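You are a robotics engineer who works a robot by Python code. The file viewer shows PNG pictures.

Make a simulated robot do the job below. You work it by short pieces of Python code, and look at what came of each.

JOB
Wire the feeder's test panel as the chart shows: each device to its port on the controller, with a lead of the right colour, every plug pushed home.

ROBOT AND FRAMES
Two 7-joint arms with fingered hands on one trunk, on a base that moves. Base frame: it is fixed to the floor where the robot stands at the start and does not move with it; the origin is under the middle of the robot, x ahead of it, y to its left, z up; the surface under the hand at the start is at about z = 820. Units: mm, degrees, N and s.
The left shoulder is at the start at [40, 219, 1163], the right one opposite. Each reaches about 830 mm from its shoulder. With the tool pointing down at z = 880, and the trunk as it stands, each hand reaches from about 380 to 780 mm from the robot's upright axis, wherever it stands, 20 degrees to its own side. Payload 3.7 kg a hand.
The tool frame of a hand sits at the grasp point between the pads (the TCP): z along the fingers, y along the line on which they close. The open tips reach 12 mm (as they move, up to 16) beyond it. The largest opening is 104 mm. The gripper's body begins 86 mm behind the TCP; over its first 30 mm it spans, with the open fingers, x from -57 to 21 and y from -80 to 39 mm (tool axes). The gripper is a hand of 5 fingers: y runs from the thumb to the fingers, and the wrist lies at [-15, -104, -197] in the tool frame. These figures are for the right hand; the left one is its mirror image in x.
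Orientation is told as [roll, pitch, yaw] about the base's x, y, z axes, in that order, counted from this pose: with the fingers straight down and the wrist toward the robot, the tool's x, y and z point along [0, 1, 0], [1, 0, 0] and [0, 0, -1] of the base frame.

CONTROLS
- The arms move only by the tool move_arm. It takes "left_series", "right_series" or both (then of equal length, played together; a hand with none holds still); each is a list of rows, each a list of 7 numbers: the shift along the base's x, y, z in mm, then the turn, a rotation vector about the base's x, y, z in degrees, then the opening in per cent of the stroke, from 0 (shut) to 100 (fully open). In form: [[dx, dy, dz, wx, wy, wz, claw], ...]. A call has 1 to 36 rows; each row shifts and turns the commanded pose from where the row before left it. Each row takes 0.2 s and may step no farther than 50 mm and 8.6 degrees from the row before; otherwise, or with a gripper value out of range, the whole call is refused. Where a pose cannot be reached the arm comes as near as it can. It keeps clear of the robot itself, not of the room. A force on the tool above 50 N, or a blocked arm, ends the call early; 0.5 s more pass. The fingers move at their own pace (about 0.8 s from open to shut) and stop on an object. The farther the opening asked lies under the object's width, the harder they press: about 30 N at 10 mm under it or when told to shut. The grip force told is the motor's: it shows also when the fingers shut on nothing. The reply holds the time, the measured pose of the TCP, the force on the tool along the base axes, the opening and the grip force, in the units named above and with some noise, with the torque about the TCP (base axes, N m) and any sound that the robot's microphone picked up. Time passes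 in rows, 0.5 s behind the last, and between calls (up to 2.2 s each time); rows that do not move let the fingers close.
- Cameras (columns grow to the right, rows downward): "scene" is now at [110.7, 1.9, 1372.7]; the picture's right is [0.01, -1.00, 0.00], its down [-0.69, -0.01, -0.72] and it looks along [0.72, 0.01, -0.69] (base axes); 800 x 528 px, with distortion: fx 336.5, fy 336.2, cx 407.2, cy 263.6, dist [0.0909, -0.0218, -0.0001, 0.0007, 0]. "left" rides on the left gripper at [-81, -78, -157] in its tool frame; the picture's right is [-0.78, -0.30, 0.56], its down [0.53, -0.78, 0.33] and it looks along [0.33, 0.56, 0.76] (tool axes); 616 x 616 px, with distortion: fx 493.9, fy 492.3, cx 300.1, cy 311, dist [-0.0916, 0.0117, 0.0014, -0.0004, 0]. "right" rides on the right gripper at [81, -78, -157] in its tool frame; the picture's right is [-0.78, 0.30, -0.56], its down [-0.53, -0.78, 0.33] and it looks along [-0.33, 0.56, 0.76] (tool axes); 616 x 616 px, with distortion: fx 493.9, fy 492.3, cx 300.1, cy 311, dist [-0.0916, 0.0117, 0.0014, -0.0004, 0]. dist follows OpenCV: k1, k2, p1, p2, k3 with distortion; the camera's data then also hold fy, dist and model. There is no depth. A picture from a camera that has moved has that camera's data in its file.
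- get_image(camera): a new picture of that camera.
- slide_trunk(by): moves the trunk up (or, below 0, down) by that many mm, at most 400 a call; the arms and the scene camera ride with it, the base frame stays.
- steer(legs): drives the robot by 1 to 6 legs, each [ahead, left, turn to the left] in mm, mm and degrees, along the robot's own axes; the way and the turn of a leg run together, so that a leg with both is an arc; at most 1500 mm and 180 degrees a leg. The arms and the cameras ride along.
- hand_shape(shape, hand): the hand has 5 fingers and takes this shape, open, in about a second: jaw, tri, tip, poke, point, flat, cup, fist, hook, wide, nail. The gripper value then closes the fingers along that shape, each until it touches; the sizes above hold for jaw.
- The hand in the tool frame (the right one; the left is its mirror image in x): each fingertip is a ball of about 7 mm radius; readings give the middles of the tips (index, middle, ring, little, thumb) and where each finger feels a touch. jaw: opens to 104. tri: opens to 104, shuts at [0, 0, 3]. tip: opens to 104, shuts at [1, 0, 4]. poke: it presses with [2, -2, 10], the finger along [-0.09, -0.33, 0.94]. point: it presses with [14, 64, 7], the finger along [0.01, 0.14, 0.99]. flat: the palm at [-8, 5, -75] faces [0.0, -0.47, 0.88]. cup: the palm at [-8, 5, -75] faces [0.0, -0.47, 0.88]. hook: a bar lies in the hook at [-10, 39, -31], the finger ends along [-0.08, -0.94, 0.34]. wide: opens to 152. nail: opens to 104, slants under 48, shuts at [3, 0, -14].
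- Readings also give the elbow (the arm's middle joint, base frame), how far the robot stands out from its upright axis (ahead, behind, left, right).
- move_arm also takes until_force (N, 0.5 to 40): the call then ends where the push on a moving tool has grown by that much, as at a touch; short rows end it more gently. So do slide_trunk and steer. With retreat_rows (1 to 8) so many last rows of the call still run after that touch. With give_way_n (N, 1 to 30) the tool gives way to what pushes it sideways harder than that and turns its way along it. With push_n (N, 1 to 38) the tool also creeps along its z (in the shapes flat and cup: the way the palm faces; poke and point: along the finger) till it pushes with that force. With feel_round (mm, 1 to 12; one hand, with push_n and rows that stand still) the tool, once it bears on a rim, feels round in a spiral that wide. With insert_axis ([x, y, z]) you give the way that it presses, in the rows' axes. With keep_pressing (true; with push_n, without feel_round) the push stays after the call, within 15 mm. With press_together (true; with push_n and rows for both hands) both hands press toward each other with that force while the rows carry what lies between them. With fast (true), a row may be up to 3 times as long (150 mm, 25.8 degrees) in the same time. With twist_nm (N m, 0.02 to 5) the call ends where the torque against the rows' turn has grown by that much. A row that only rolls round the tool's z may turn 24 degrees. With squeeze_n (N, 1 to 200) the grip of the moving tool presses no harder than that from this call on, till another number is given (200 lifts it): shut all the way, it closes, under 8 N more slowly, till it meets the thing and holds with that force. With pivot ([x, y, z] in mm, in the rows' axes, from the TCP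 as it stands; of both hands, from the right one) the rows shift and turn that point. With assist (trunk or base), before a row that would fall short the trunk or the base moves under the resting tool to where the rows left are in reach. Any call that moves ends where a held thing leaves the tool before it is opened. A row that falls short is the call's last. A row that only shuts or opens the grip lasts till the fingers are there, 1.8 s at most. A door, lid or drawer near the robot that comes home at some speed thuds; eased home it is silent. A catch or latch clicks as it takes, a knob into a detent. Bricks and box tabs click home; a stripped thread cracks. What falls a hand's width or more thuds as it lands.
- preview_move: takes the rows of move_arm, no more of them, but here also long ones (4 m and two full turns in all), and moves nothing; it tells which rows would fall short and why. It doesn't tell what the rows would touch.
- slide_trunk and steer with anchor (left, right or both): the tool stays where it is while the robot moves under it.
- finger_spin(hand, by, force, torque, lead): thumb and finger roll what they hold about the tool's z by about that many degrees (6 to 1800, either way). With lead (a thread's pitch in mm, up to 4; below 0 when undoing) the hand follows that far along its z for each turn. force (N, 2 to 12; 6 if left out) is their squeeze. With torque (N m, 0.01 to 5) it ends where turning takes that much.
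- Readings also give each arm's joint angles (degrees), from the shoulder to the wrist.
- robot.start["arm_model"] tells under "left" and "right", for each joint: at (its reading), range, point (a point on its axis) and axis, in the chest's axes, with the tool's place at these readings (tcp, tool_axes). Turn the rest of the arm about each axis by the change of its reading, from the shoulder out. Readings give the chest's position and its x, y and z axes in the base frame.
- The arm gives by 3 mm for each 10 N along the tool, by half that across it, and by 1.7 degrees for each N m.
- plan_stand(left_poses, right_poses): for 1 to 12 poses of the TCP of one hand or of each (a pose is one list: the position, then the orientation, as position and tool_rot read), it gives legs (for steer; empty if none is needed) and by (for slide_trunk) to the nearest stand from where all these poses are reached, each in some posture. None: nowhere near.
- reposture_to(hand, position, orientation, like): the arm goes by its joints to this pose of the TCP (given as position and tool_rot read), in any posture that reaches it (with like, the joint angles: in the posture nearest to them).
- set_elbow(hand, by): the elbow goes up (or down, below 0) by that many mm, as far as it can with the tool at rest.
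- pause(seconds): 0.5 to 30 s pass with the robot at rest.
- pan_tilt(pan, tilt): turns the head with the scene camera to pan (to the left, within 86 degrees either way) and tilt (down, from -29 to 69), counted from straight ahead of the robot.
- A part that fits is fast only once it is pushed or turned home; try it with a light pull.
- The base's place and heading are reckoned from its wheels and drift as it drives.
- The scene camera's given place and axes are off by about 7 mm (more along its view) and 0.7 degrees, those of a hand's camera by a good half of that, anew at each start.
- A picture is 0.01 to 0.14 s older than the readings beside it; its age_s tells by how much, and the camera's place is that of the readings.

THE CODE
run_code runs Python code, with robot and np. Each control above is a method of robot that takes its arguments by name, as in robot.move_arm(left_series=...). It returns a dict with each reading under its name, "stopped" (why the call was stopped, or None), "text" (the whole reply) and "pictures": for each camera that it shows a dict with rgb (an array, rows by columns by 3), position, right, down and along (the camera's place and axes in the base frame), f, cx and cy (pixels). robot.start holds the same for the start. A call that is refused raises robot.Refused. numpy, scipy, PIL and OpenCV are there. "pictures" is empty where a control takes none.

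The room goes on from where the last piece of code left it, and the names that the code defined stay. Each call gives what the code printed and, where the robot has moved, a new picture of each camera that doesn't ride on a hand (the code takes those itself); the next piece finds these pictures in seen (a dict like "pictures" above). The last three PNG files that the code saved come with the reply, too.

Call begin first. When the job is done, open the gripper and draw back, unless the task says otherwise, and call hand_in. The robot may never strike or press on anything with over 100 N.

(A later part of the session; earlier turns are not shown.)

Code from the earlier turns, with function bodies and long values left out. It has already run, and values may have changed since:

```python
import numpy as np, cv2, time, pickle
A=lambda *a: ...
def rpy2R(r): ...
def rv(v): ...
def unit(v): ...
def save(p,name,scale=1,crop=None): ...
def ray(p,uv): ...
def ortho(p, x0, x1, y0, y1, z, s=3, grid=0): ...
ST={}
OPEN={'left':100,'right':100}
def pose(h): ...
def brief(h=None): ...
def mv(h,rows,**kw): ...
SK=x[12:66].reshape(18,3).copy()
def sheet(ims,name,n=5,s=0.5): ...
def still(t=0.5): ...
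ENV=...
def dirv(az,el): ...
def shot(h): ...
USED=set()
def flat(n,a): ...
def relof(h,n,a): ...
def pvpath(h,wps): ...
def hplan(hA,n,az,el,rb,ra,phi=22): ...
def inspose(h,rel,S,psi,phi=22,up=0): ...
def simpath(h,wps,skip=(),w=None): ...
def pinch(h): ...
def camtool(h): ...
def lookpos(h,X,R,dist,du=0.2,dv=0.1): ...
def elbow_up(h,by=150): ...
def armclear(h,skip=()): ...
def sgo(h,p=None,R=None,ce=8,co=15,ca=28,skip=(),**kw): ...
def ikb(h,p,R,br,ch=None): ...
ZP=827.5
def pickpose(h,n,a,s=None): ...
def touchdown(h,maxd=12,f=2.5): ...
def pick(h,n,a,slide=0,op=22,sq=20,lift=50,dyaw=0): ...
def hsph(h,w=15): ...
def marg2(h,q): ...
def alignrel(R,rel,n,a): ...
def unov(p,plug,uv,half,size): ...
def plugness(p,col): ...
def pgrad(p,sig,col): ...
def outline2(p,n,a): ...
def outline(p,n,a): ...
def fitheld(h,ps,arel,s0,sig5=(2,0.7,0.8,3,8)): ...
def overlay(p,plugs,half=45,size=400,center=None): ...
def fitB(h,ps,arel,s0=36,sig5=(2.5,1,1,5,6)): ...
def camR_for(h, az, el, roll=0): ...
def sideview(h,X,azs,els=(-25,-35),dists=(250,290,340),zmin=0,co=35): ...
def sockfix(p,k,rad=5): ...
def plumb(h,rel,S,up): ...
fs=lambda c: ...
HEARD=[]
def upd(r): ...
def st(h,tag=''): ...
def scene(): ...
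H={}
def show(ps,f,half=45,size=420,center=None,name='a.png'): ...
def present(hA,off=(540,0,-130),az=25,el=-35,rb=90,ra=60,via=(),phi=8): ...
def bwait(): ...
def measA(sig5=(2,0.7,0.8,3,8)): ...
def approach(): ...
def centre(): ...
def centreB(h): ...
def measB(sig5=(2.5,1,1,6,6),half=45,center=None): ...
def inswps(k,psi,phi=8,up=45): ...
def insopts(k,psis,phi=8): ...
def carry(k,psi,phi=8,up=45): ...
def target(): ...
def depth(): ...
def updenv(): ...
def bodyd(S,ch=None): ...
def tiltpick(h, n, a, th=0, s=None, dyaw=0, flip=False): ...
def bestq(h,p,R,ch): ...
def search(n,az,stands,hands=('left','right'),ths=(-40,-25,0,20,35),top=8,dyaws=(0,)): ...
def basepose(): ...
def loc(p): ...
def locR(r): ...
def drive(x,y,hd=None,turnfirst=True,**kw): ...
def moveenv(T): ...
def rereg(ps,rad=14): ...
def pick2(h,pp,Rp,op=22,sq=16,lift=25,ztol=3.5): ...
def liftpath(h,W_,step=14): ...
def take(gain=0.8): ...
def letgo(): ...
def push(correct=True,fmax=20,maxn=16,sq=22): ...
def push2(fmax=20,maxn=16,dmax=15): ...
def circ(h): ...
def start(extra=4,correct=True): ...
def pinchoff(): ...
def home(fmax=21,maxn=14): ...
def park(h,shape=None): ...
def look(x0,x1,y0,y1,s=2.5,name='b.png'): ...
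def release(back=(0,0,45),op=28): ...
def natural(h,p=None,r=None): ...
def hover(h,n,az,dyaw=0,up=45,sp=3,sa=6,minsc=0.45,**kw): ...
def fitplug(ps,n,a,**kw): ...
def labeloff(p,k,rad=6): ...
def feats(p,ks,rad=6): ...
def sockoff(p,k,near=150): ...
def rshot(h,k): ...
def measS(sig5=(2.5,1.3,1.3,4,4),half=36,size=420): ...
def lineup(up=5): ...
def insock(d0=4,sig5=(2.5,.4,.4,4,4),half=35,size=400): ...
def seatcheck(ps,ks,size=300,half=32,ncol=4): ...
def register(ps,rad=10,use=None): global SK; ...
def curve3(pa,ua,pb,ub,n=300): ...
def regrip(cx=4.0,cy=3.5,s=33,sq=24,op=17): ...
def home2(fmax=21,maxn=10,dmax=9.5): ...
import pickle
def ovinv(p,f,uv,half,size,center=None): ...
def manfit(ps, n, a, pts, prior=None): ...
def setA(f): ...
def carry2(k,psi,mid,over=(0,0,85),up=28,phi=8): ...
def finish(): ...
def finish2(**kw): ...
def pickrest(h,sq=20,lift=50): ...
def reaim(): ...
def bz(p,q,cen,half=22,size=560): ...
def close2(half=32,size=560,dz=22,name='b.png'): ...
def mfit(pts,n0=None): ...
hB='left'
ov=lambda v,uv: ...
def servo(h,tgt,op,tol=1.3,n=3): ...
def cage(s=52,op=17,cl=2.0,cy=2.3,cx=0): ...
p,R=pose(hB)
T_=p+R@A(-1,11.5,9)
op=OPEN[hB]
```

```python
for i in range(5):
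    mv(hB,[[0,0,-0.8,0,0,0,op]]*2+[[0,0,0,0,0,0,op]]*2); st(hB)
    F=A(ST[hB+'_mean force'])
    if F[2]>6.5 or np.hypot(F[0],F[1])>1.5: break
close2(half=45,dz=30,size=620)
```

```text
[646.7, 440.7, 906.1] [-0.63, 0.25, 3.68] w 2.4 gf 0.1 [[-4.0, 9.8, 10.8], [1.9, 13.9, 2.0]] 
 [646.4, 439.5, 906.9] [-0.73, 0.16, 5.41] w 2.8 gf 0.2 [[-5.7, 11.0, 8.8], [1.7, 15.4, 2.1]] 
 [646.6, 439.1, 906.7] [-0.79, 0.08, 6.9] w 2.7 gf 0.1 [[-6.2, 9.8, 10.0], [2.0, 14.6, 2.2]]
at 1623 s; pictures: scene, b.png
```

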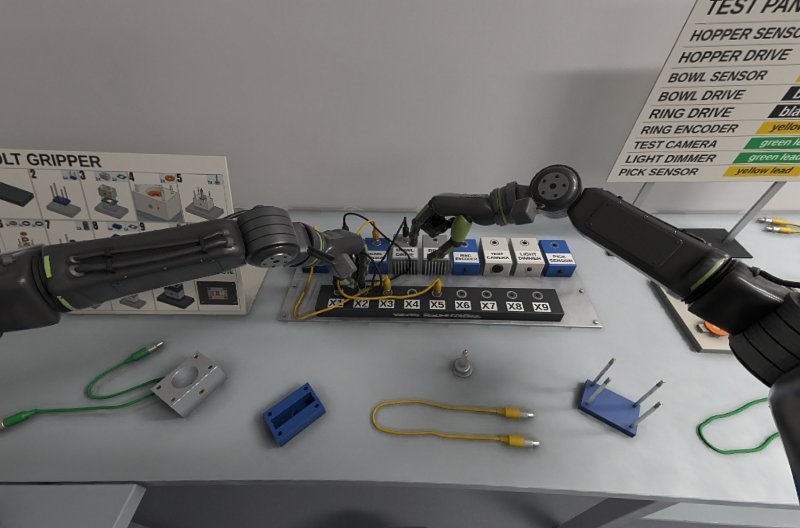

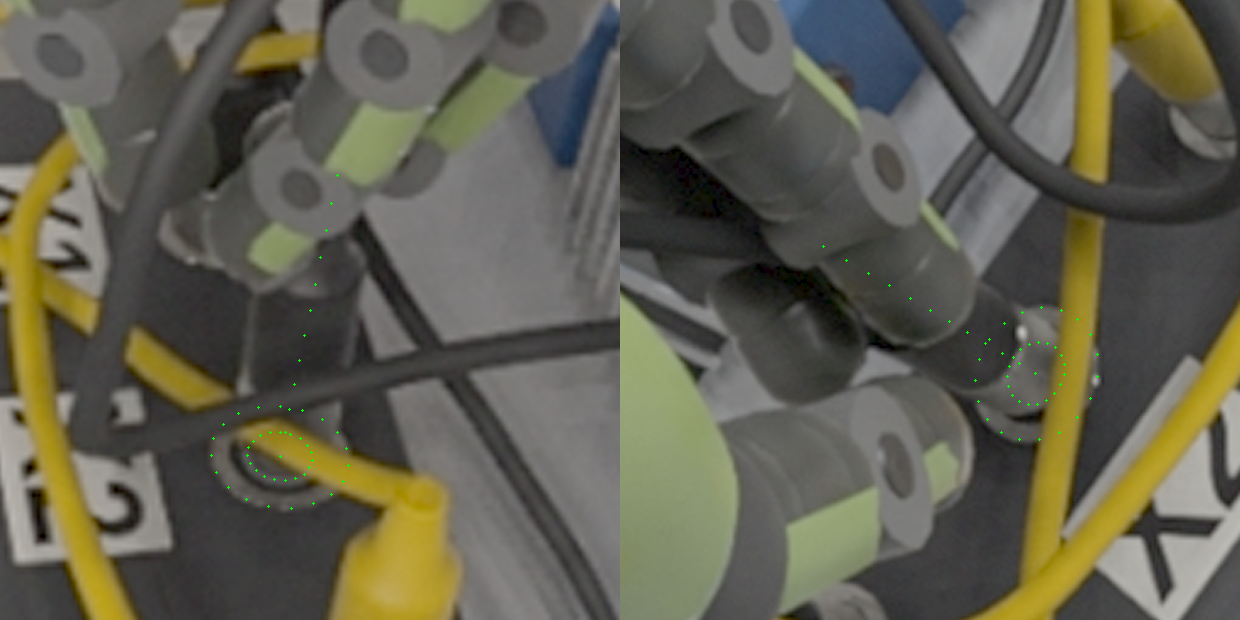

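```python
src='''
def press(fmax=18,n=14,latmax=3.0):
    hB=H['hB']; op=OPEN[hB]; h0=len(HEARD); log=[]; snapped=False
    for i in range(n):
        F=A(ST[hB+'_mean force']); lat=np.clip(F[:2]*0.2*(np.abs(F[:2])>0.7),-.4,.4)
        mv(hB,[[lat[0]/2,lat[1]/2,-0.8,0,0,0,op]]*2+[[0,0,0,0,0,0,op]]*2); F=A(ST.get(hB+'_mean force',ST[hB+'_wrist_force']))
        snapped=any('snap' in str(h[1]) for h in HEARD[h0:]); log.append('%.1f:%s'%(pose(hB)[0][2],F.round(1).tolist()))
        if ST['stopped'] or F[2]>fmax or (snapped and F[2]>14) or np.hypot(F[0],F[1])>latmax: break
        if hB+'_mean force' not in ST: still()
    print(' '.join(log)); st(hB); print('SNAP' if snapped else 'no snap'); return snapped
'''
open('lib27.py','a').write(src); exec(src)
ok=press(); close2(half=45,dz=30,size=620)
```

```text
>> heard snap
906.6:[-0.9, -0.2, 7.4] 905.4:[-1.1, 0.2, 9.9] 904.2:[-0.8, -0.0, 11.5] 900.9:[-1.1, 0.2, 9.5] 900.7:[-0.9, 0.1, 10.6] 900.5:[-0.4, 0.4, 13.4] 900.3:[-0.7, 0.5, 14.4]
 [646.3, 439.2, 900.3] [-0.74, 0.52, 14.45] w 3.3 gf 0.0 [[-5.0, 10.0, 10.0], [2.9, 11.5, 5.1]] 
SNAP
at 1629 s; pictures: scene, b.png
```

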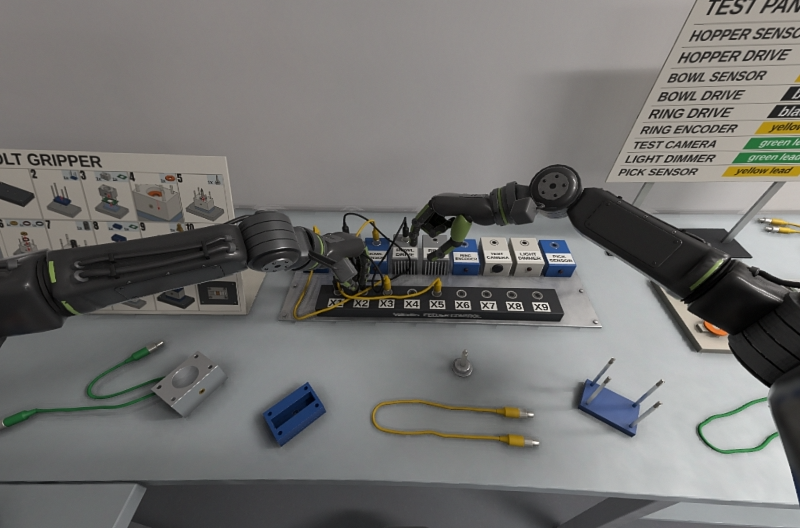

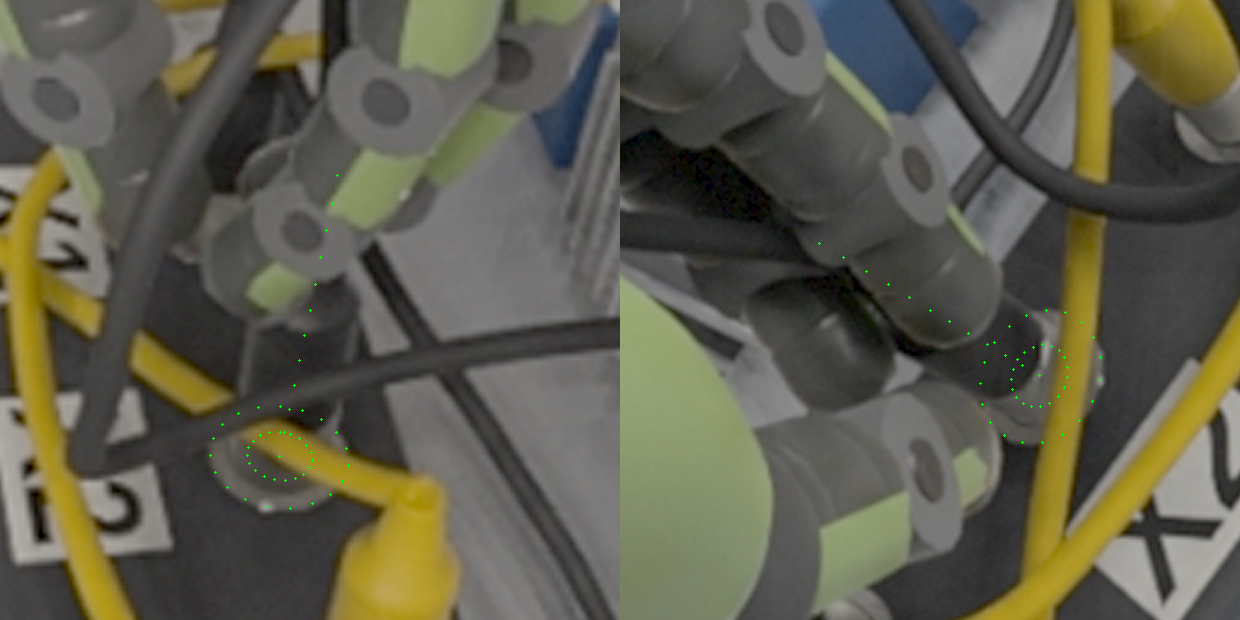

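```python
mv(hB,[[0,0,2,0,0,0,op]]*6+[[0,0,0,0,0,0,op]]*2); st(hB)
for i in range(3):
    mv(hB,[[0,0,3,0,0,0,op]]*3+[[0,0,0,0,0,0,op]]*2); st(hB)
    if A(ST.get(hB+'_mean force',ST[hB+'_wrist_force']))[2]<-2.5: break
close2(half=70,dz=50,size=620)
```

```text
[645.2, 439.3, 902.9] [0.45, -0.36, -0.29] w 2.6 gf 0.0 [] 
 [644.1, 440.8, 911.5] [0.11, -0.2, -0.4] w 2.9 gf 0.1 [] 
 [645.8, 440.6, 921.2] [0.1, 0.11, -0.38] w 3.3 gf 0.1 [] 
 [645.0, 439.2, 929.2] [0.02, -0.03, -1.69] w 3.3 gf 0.0 []
at 1635 s; pictures: scene, b.png
```

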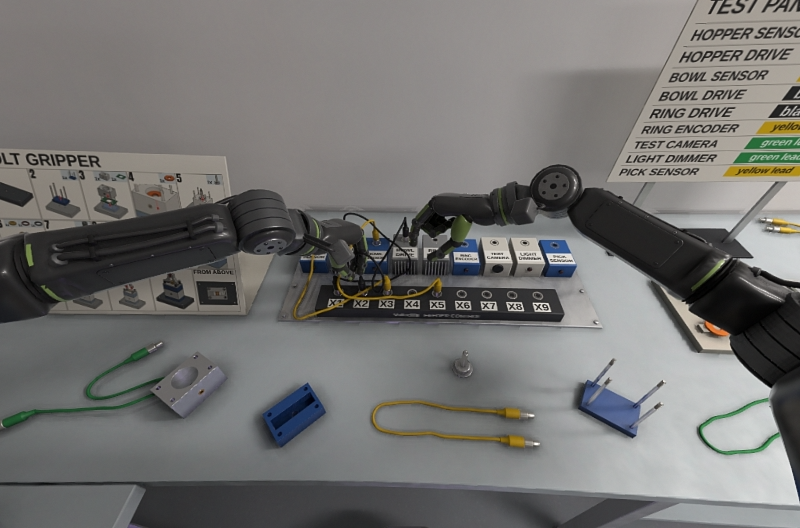

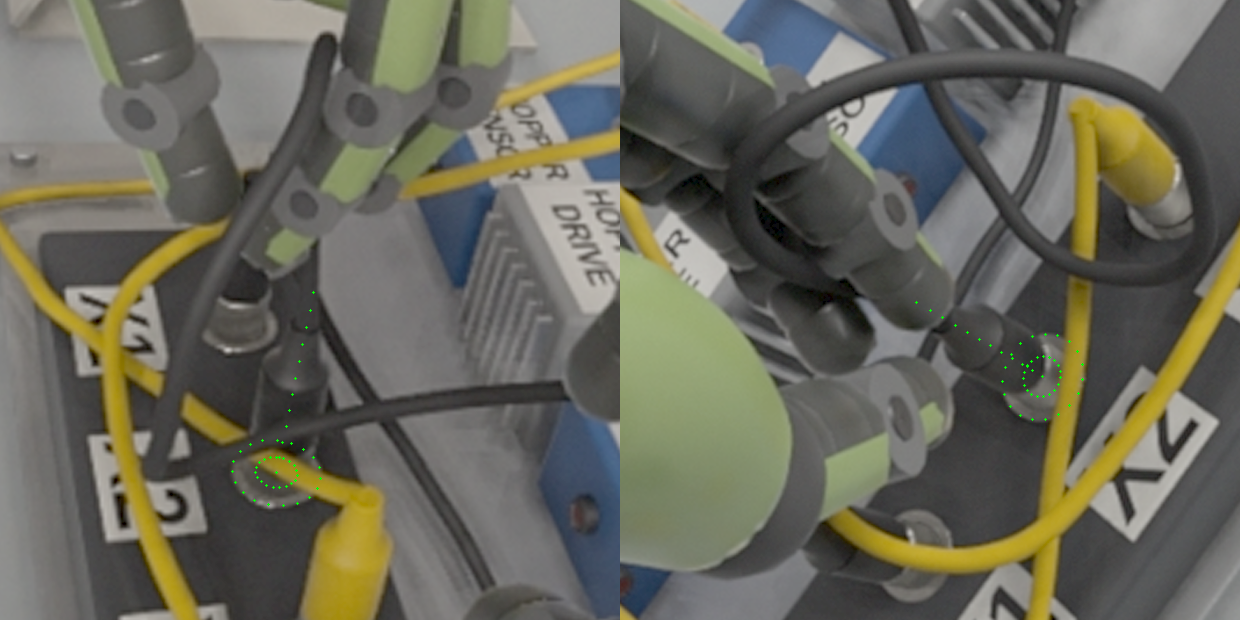

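```python
mv(hB,[[0,0,-2,0,0,0,op]]*2); upd(robot.hand_shape(shape='tip',hand='left')); OPEN['left']=100; still(); st(hB)
mv(hB,[[0,0,4,0,0,0,100]]*10,until_force=3); st(hB); still()
USED.add(10); updenv(); insock(d0=9.5,sig5=(2,.6,.6,3,3),half=60,size=560)
```

```text
[644.7, 441.0, 927.0] [-0.1, 0.17, -0.1] w 93.1 gf 0.0 [] 
 [646.4, 440.5, 966.8] [-0.1, 0.3, 0.1] w 93.1 gf 0.0 [] 
in socket: depth 9.3 axis [ 0.03 -0.02 -1.  ] 0.5 5 4
at 1642 s; pictures: scene, a.png
```

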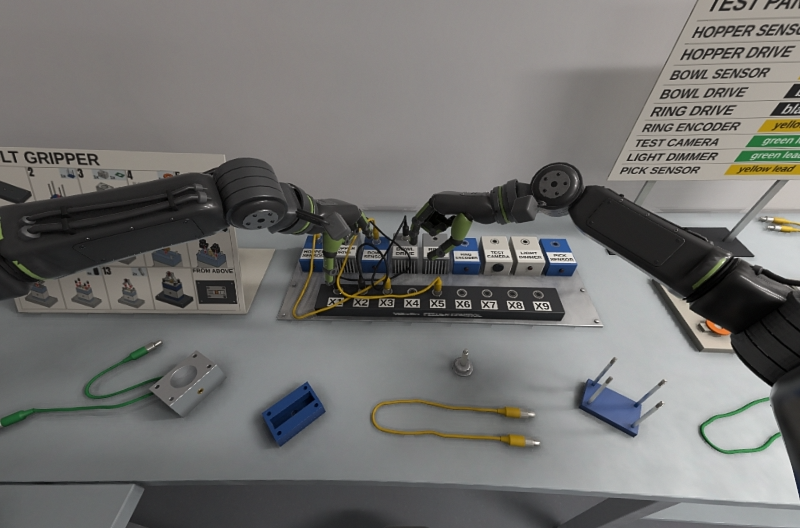

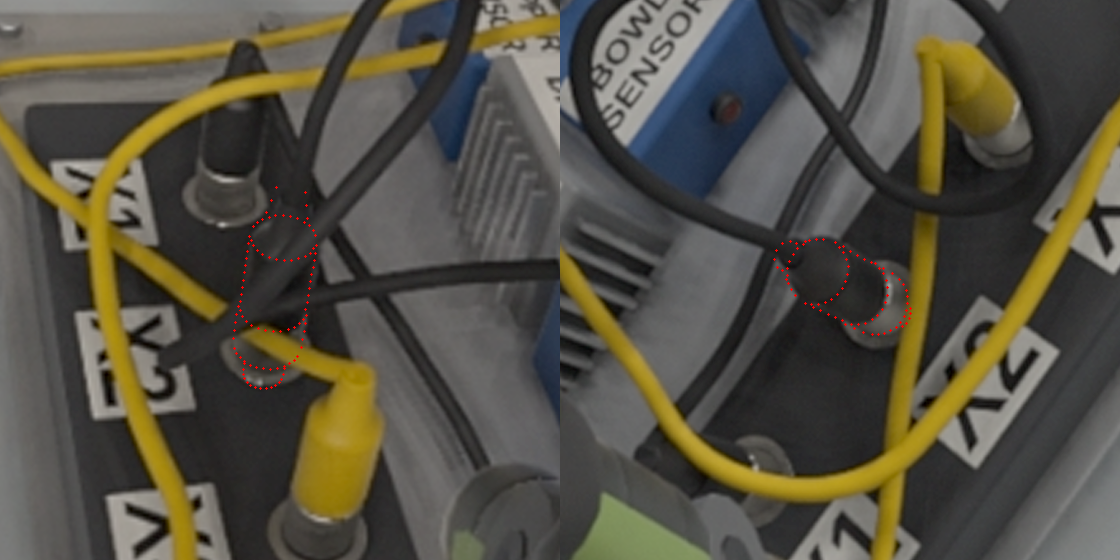

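```python
p,R=pose('left'); sgo('left',p+A(-10,0,80),step=12,ce=-5,op=22)
p,R=pose('right'); sgo('right',p+A(-20,-20,70),step=12)
park('right','tri'); park('left','tip')
pickle.dump(dict(SK=SK,USED=USED,ENV=ENV),open('state2.pkl','wb'))
sc=scene(); save(cv2.resize(sc['rgb'][190:340,270:520],None,fx=4,fy=4,interpolation=cv2.INTER_CUBIC),'a.png')
drive(50,350,0); drive(50,-600,0); sc=look(520,1000,-900,-400,2)
```

```text
base [52.0, 347.7, -0.6] None
base [37.8, -571.6, -2.3] None
at 1662 s; pictures: scene, a.png, b.png
```

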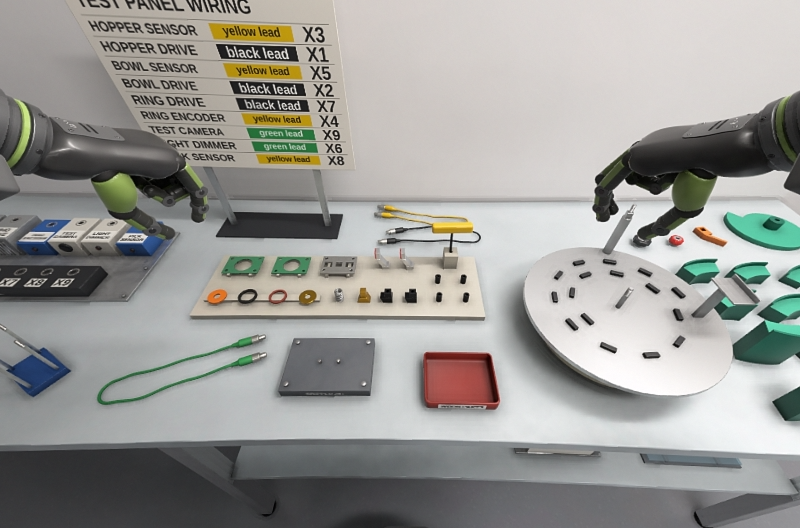

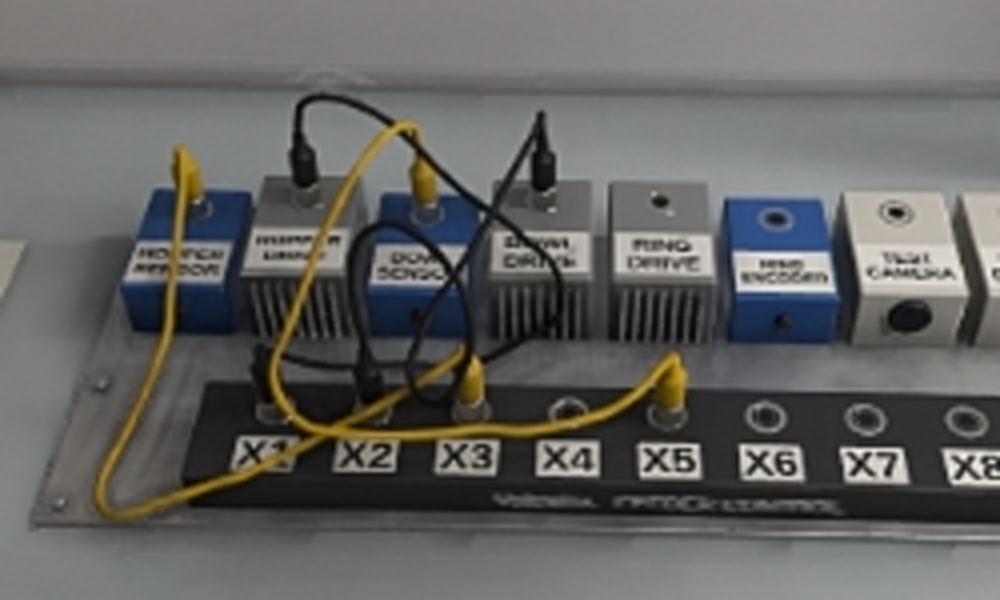

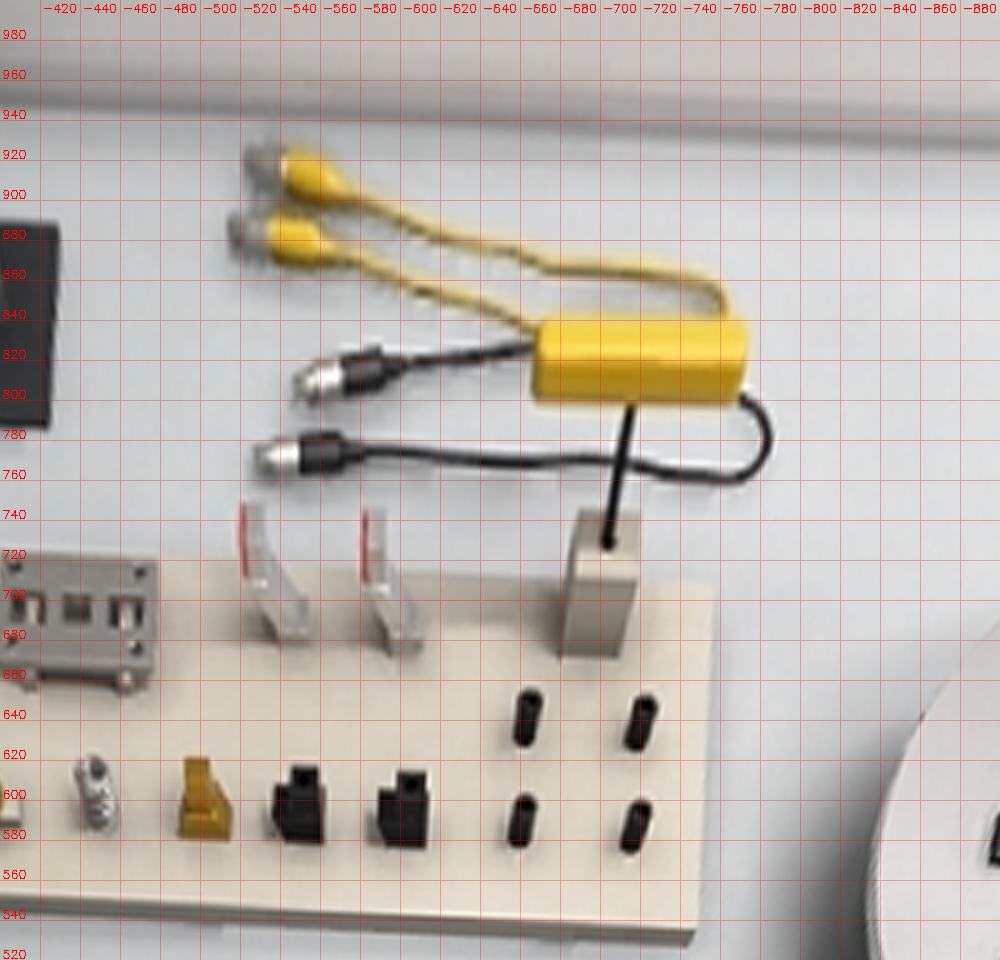

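```python
s0=sc
drive(85,-660,0); sc=look(640,960,-820,-440,2.5)
def tr2(pa,ua,pb,ub):
    da,db=unit(np.ravel(ray(pa,ua))),unit(np.ravel(ray(pb,ub))); M=A([da,-db]).T; t=np.linalg.lstsq(M,pb['position']-pa['position'],rcond=None)[0]; return (pa['position']+da*t[0]+pb['position']+db*t[1])/2
save(np.hstack([cv2.resize(s['rgb'][y:y+110,x:x+160],None,fx=4,fy=4,interpolation=cv2.INTER_CUBIC) for s,x,y in((s0,340,190),(sc,290,200))]),'a.png')
```

```text
base [89.5, -659.0, 0.4] None
at 1665 s; pictures: scene, b.png, a.png
```

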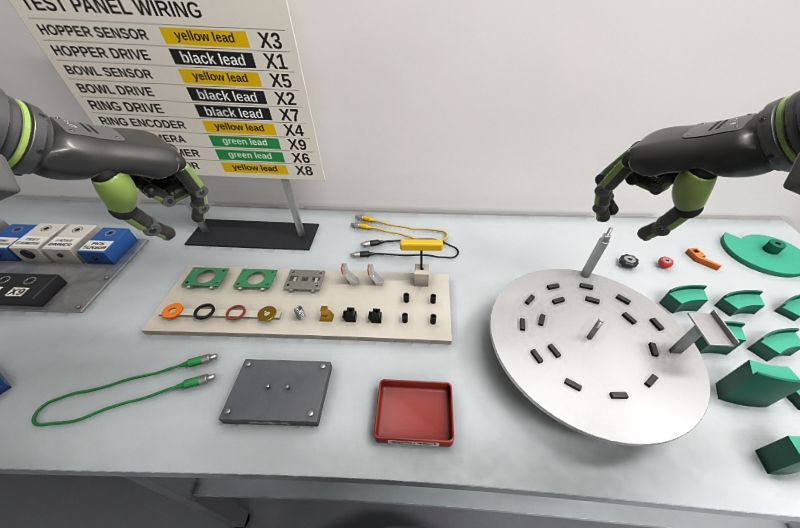

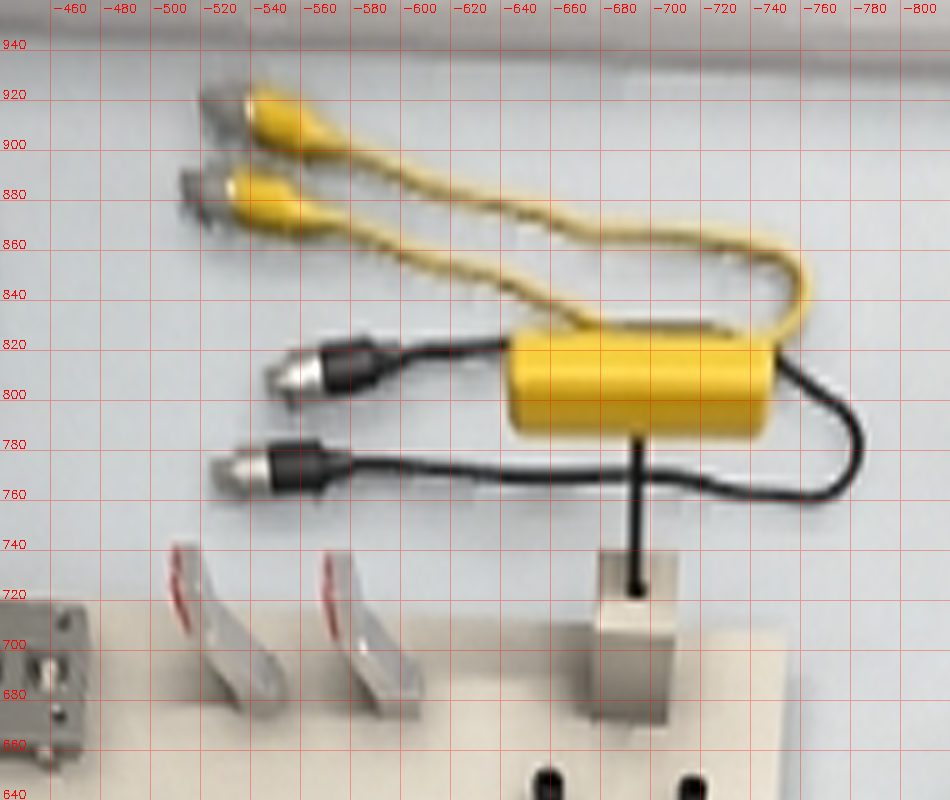

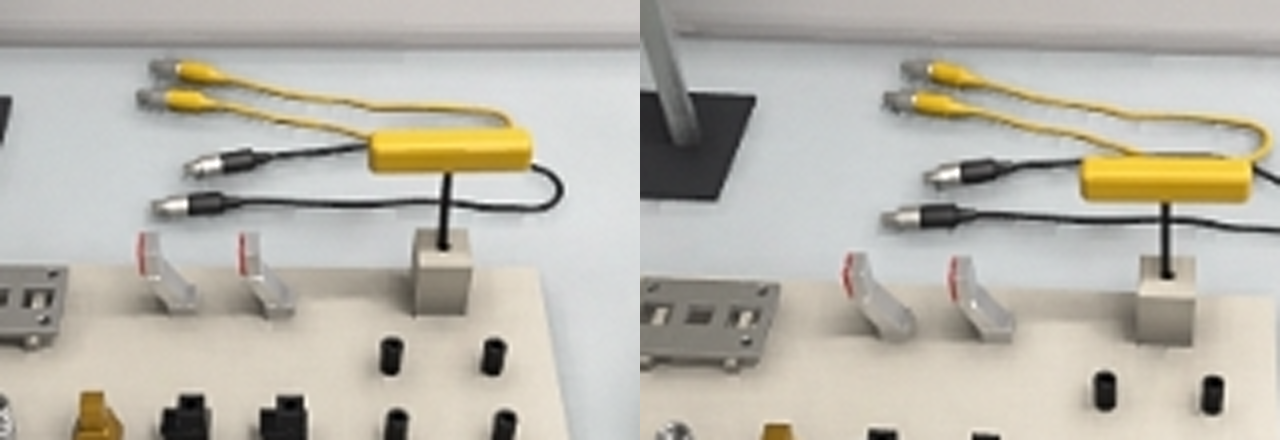

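```python
kt=tr2(s0,(340+450/4,190+135/4),sc,(290+(1166-640)/4,200+165/4)); ft=tr2(s0,(340+150/4,190+236/4),sc,(290+(857-640)/4,200+256/4)); print(kt,ft)
ENV['key']=(A(682,-693,880),A(20,52,62),np.eye(3)); ENV['upr']=(A(682,-555,858),A(22,52,30),np.eye(3)); ENV['tray']=(A(628,-460,842),A(88,300,22),rv([0,0,-2]))
ENV['bowl']=(A(560,-1020,880),A(200,200,110),np.eye(3))
R=rpy2R([0,-10,0]); tgt=A(790,-640,1030); print(simpath('left',[(A(650,-560,1100),R),(tgt,R)]),pvpath('left',[(A(650,-560,1100),R),(tgt,R)]))
sgo('left',A(650,-560,1100),R); sgo('left',tgt,R); still()
p=shot('left'); save(p['rgb'],'a.png'); save(ortho(p,740,900,-800,-600,823,5,20),'b.png')
```

```text
[ 676.46 -690.06  953.58] [ 674.41 -533.16  891.82]
((np.float64(96.24523690712539), 'key'), (np.float64(192.12456568556286), 'chart'), np.float64(174.71886811376388)) ok
at 1669 s; pictures: scene, a.png, b.png
```

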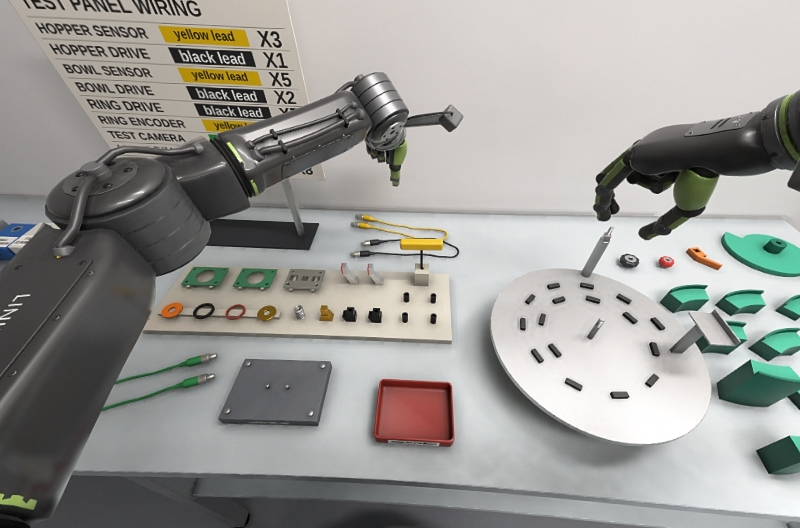

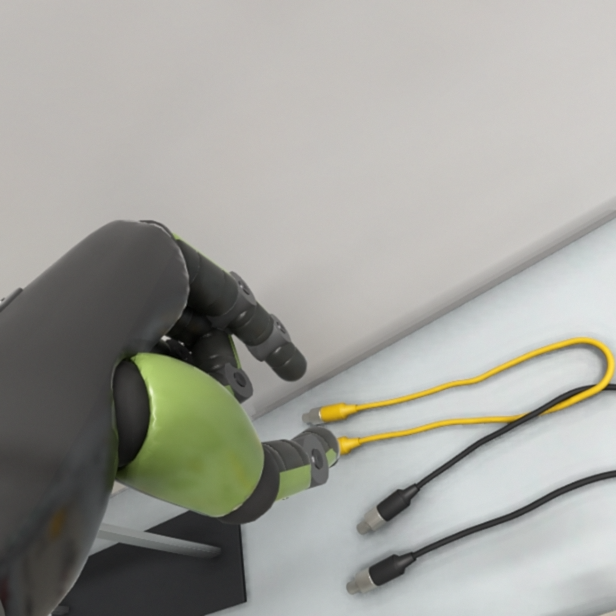

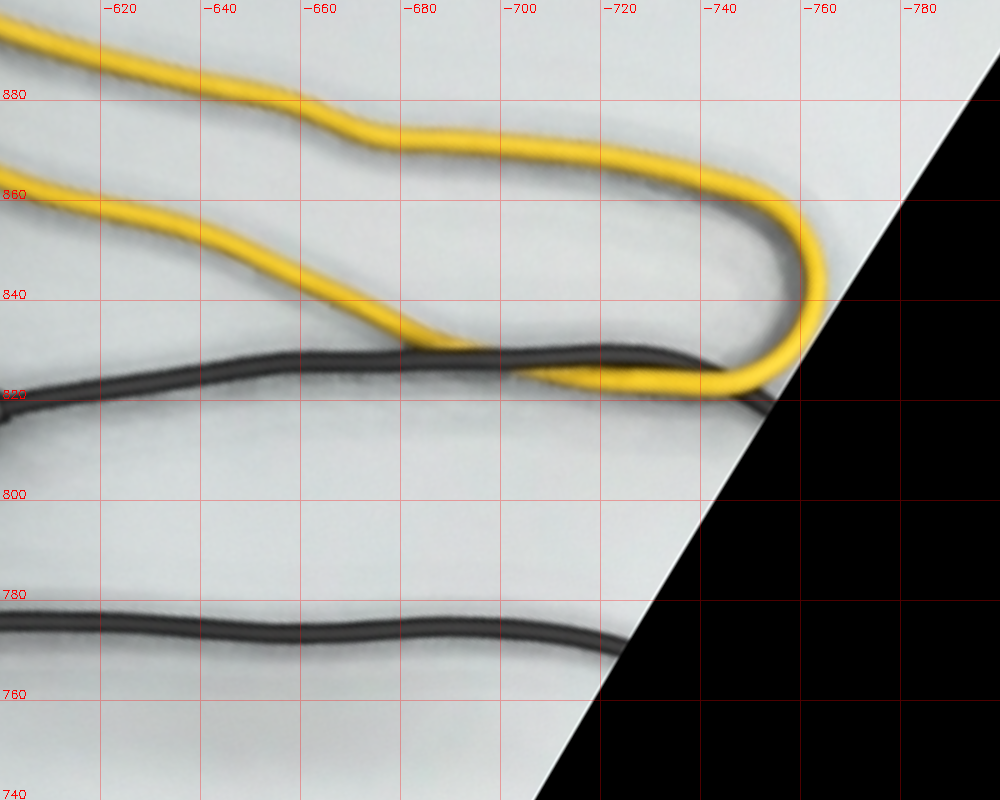

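```python
ENV['key']=(A(678,-692,888),A(18,50,68),np.eye(3)); ENV['upr']=(A(680,-557,858),A(18,50,37),np.eye(3))
pp,Rp=pickpose('left',A(773,-526,ZP),dirv(92,0)); w=[(pp+A(0,0,110),Rp),(pp,Rp)]; print(simpath('left',w,skip=('table',),w=23),pvpath('left',w))
PL=hover('left',(773,-526),92)
```

```text
((np.float64(9.161501204450857), 'upr'), (np.float64(97.40431423661482), 'upr'), np.float64(186.48217598527538)) ok
plug [ 769.58 -525.16  827.5 ] [93.2  0. ] 0.76
at 1672 s; pictures: scene, h.png
```

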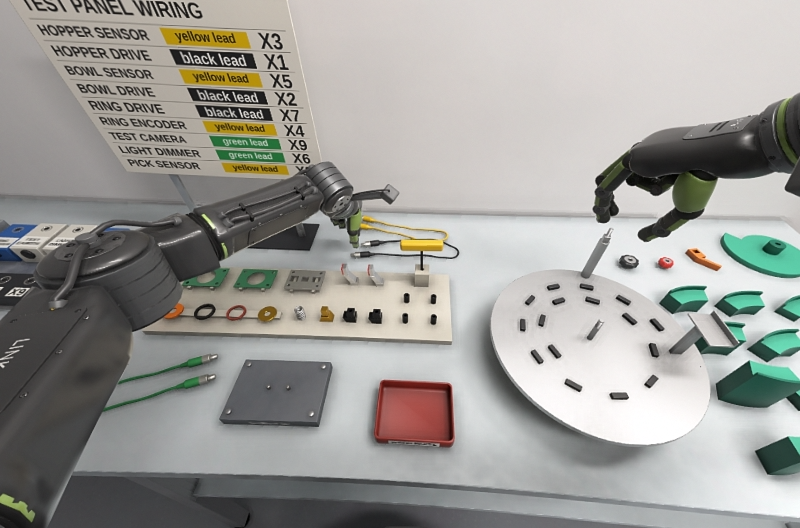

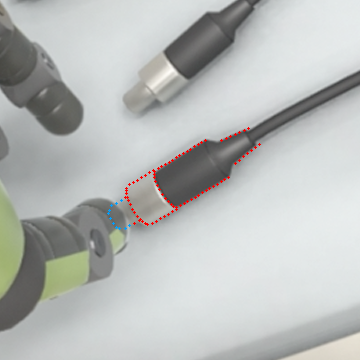

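```python
pp,Rp=pickpose('left',A(806,-547,ZP),dirv(103,0)); w=[(pp+A(0,0,45),Rp),(pp,Rp)]; print(simpath('left',w,skip=('table',),w=23),pvpath('left',w))
PL=hover('left',(806,-547),103)
```

```text
((np.float64(38.015724185227555), 'key'), (np.float64(68.00157799529126), 'key'), np.float64(274.0662690635729)) ok
plug [ 805.45 -546.39  827.5 ] [102.4   0. ] 0.78
at 1674 s; pictures: scene, h.png
```

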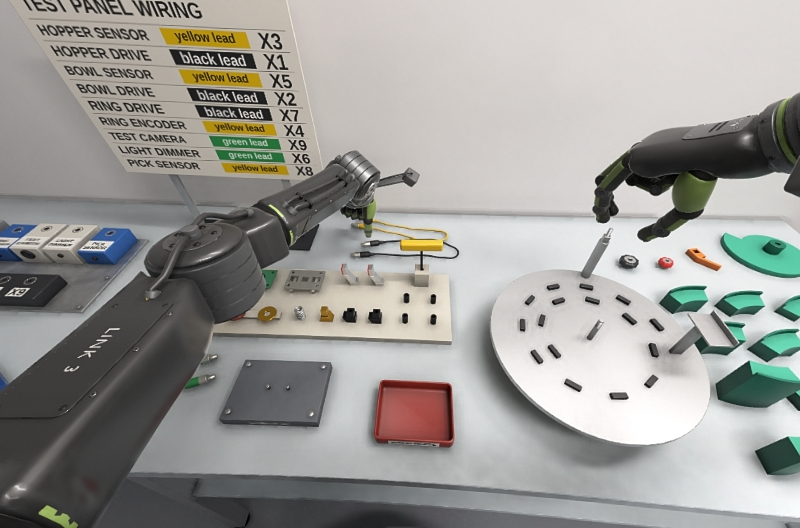

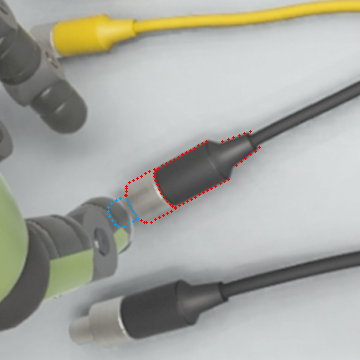

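```python
pick('left',*PL,sq=20)
W=[(A(815,-600,960),rpy2R([0,-10,8])),(A(825,-670,1050),rpy2R([0,-30,0])),(A(828,-700,1130),rpy2R([0,-45,-8]))]
r=pvpath('left',W); print(r)
if r=='ok': liftpath('left',W,step=10); still(.5); sc=scene(); save(cv2.resize(sc['rgb'][100:300,300:520],None,fx=4,fy=4,interpolation=cv2.INTER_CUBIC),'a.png')
```

```text
touch True 833.2 [[-2.7, 19.3, 11.7], None, None, None, None]
left p [810.1, -566.3, 831.5] rot [-0.1, 0.6, 12.6] F [0.5, 1.0, 2.2] w 9.3 gf 19.9 q [76, -2, -86, 23, 53, -51, 49] stop None
[[-1.6, 6.9, 4.9], None, None, None, [-0.1, -7.7, 3.3]]
left p [810.3, -565.6, 882.6] rot [-0.1, 0.6, 12.6] F [0.5, -0.1, -1.3] w 9.0 gf 19.9 q [80, 3, -84, 33, 52, -59, 52] stop None
[[-0.9, 6.6, 4.4], None, None, None, [-1.1, -7.0, 1.9]]
ok
ok ((np.float64(47.261542479018125), 'chart'), (np.float64(113.01258400067815), 'key'), np.float64(125.72786514118314))
 [813.4, -599.0, 960.5] [-0.6, 0.8, -0.6] w 9.0 gf 20.4 [[-1.4, 6.4, 4.3], [-0.4, -6.7, 2.1]] 
 [825.1, -670.5, 1050.4] [0.9, 0.2, -0.8] w 8.2 gf 20.2 [[-1.8, 7.4, 3.8], [-1.0, -7.0, 2.9]] 
 [829.7, -700.9, 1129.6] [0.5, -0.4, -0.6] w 8.2 gf 19.7 [[-1.3, 7.1, 4.0], [-0.9, -6.9, 2.8]]
at 1691 s; pictures: scene, a.png
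```

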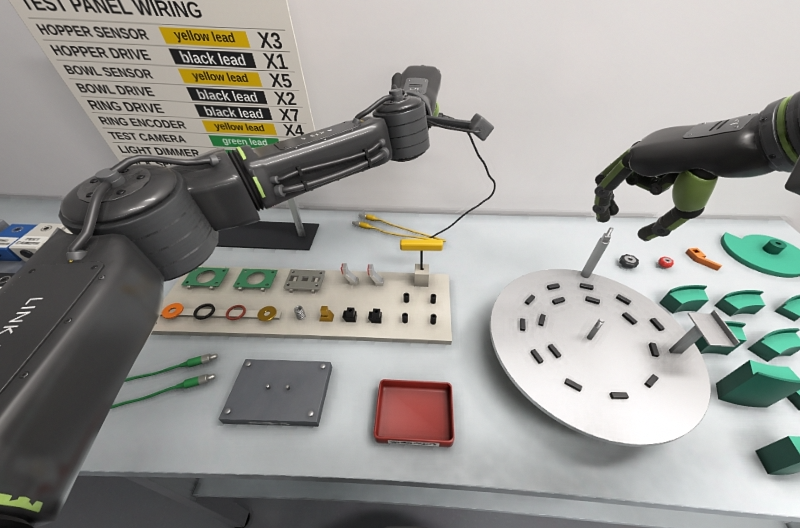

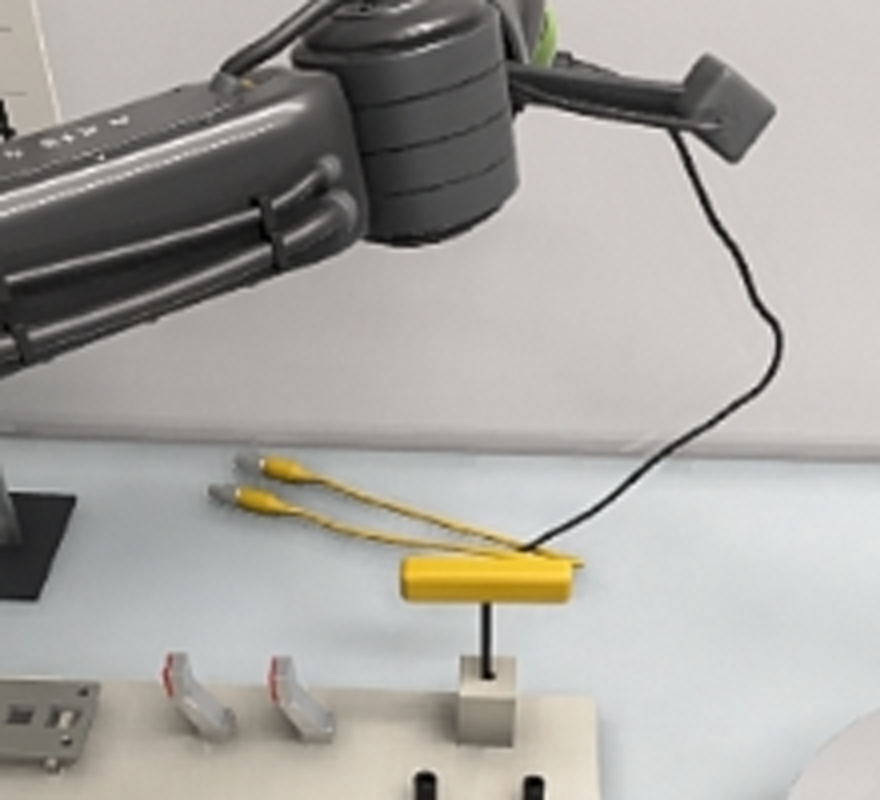

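```python
ims=[]
for w in [(A(828,-670,1220),rpy2R([0,-52,-8])),(A(825,-645,1290),rpy2R([0,-58,-8])),(A(825,-640,1350),rpy2R([0,-60,-8]))]:
    liftpath('left',[w],step=7); still(.5); sc=scene(); ims.append(cv2.resize(sc['rgb'][130:290,330:490],None,fx=2.8,fy=2.8,interpolation=cv2.INTER_CUBIC))
sheet(ims,'a.png',3,1)
```

```text
ok ((np.float64(102.49954639469112), 'wall'), (np.float64(207.68778104566502), 'key'), np.float64(132.0890058314838))
 [828.4, -668.2, 1220.7] [-0.6, 0.1, -0.4] w 8.2 gf 19.8 [[-1.0, 6.3, 4.0], [-1.0, -6.7, 3.1]] 
ok ((np.float64(105.98562049494251), 'wall'), (np.float64(218.12366285288255), 'chart'), np.float64(172.12895741707453))
 [825.9, -646.9, 1290.4] [0.2, -0.5, -0.4] w 8.1 gf 19.8 [[-0.8, 7.2, 3.9], [0.4, -7.3, 3.1]] 
ok ((np.float64(109.28924016946769), 'wall'), (np.float64(219.39095610016244), 'chart'), np.float64(204.0402447009399))
 [822.5, -638.9, 1349.2] [-0.3, -0.5, 0.3] w 8.2 gf 19.7 [[-1.2, 7.3, 4.1], [-0.8, -7.4, 3.5]]
at 1704 s; pictures: scene, a.png
```

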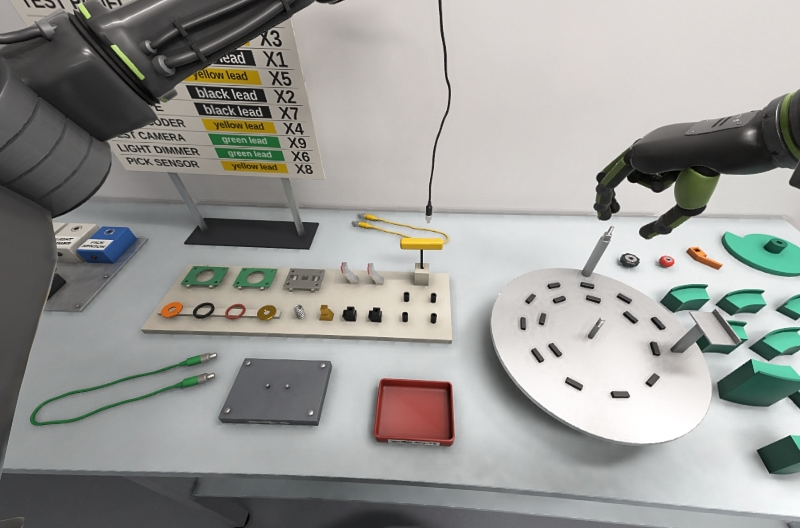

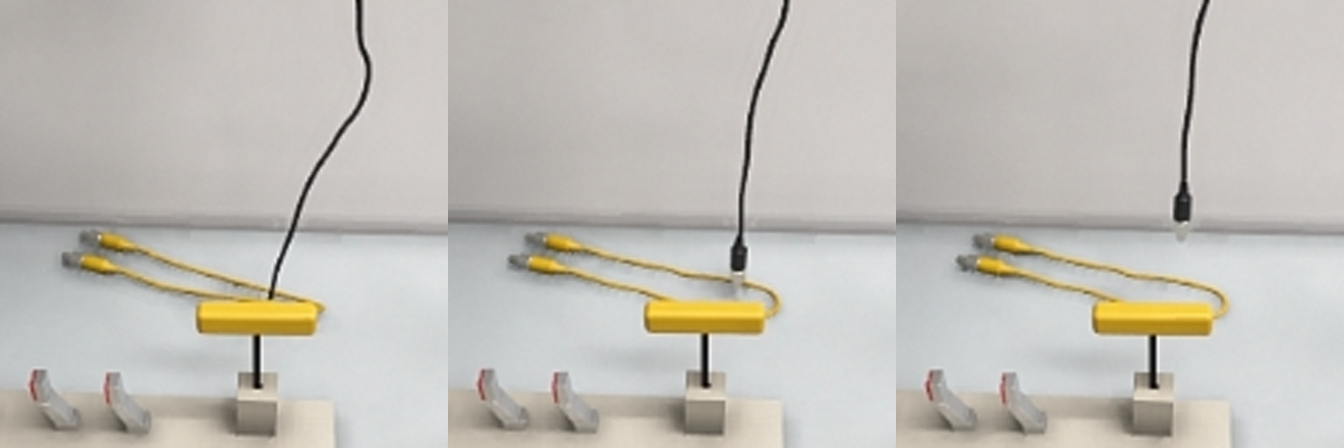

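```python
liftpath('left',[(A(810,-630,1490),rpy2R([0,-64,-10])),(A(650,-630,1490),rpy2R([0,-62,-15]))],step=9)
drive(50,-659,0); drive(60,230,0); still(1); st('left'); sc=scene(); T=rereg([sc],rad=22); print(SK[[4,15]]); brief('left')
```

```text
ok ((np.float64(114.39508549351316), 'wall'), (np.float64(232.60787735804263), 'chart'), np.float64(236.3288553375731))
 [810.7, -628.7, 1489.6] [0.0, -0.3, -0.1] w 8.2 gf 20.0 [[-1.0, 6.8, 4.3], [-1.4, -6.5, 3.2]] 
 [651.0, -630.9, 1489.9] [0.2, 0.0, -0.4] w 8.2 gf 19.5 [[-0.9, 6.4, 3.7], [-1.1, -7.0, 3.2]] 
base [49.7, -660.8, 0.4] None
base [44.8, 215.0, 0.2] None
 [607.0, 243.1, 1490.2] [0.04, -0.14, -0.65] w 8.3 gf 20.0 [[0.5, 5.9, 4.5], [0.5, -8.0, 2.8]] 
reg 12 [17.71 -8.13 -1.5 ] res 0.19 0.75
[[814.25 265.49 877.03]
 [668.83 174.52 855.08]]
left p [607.0, 243.1, 1490.2] rot [0.0, -62.0, -15.0] F [-0.4, -0.4, -0.6] w 8.3 gf 20.0 q [127, 26, -75, 88, 42, -60, 62] stop None
at 1724 s; pictures: scene
```

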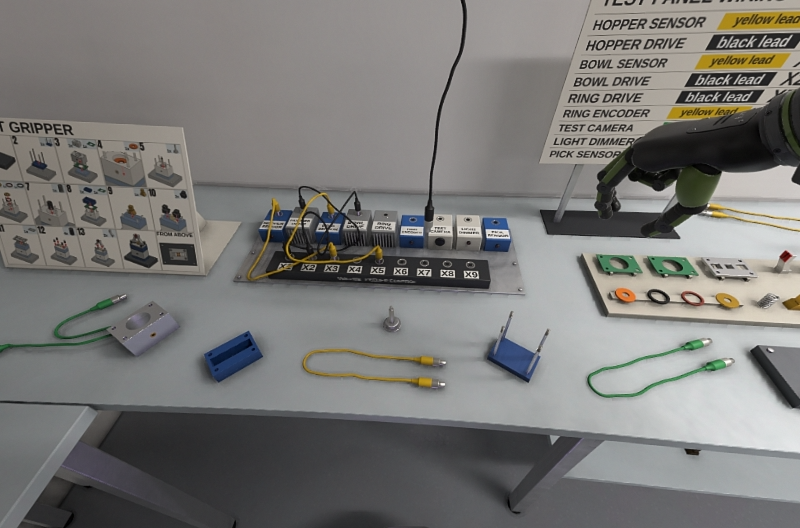

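```python
liftpath('left',[(A(540,150,1450),rpy2R([0,-60,-30]))],step=9)
drive(132,275,-2); still(1); sc=scene(); T=rereg([sc]); print(SK[[4,15]]); brief('left'); save(ortho(sc,400,860,0,400,ZP,2,20),'b.png')
```

```text
ok ((np.float64(389.90538220714336), 'wall'), (np.float64(401.68499809661125), 'block'), np.float64(217.41160754852962))
 [540.3, 150.5, 1449.8] [0.2, 0.2, -0.8] w 7.9 gf 19.5 [[-1.8, 6.1, 3.9], [-0.5, -7.9, 3.0]] 
base [130.8, 276.3, -2.0] None
reg 18 [-1.05 -0.6   0.08] res 0.09 0.31
[[813.1  265.04 877.03]
 [667.81 173.86 855.08]]
left p [620.4, 200.0, 1449.4] rot [-0.2, -60.1, -31.7] F [-0.9, 0.2, -1.1] w 6.7 gf 19.9 q [124, 23, -71, 99, 45, -58, 67] stop None
at 1735 s; pictures: scene, b.png
```

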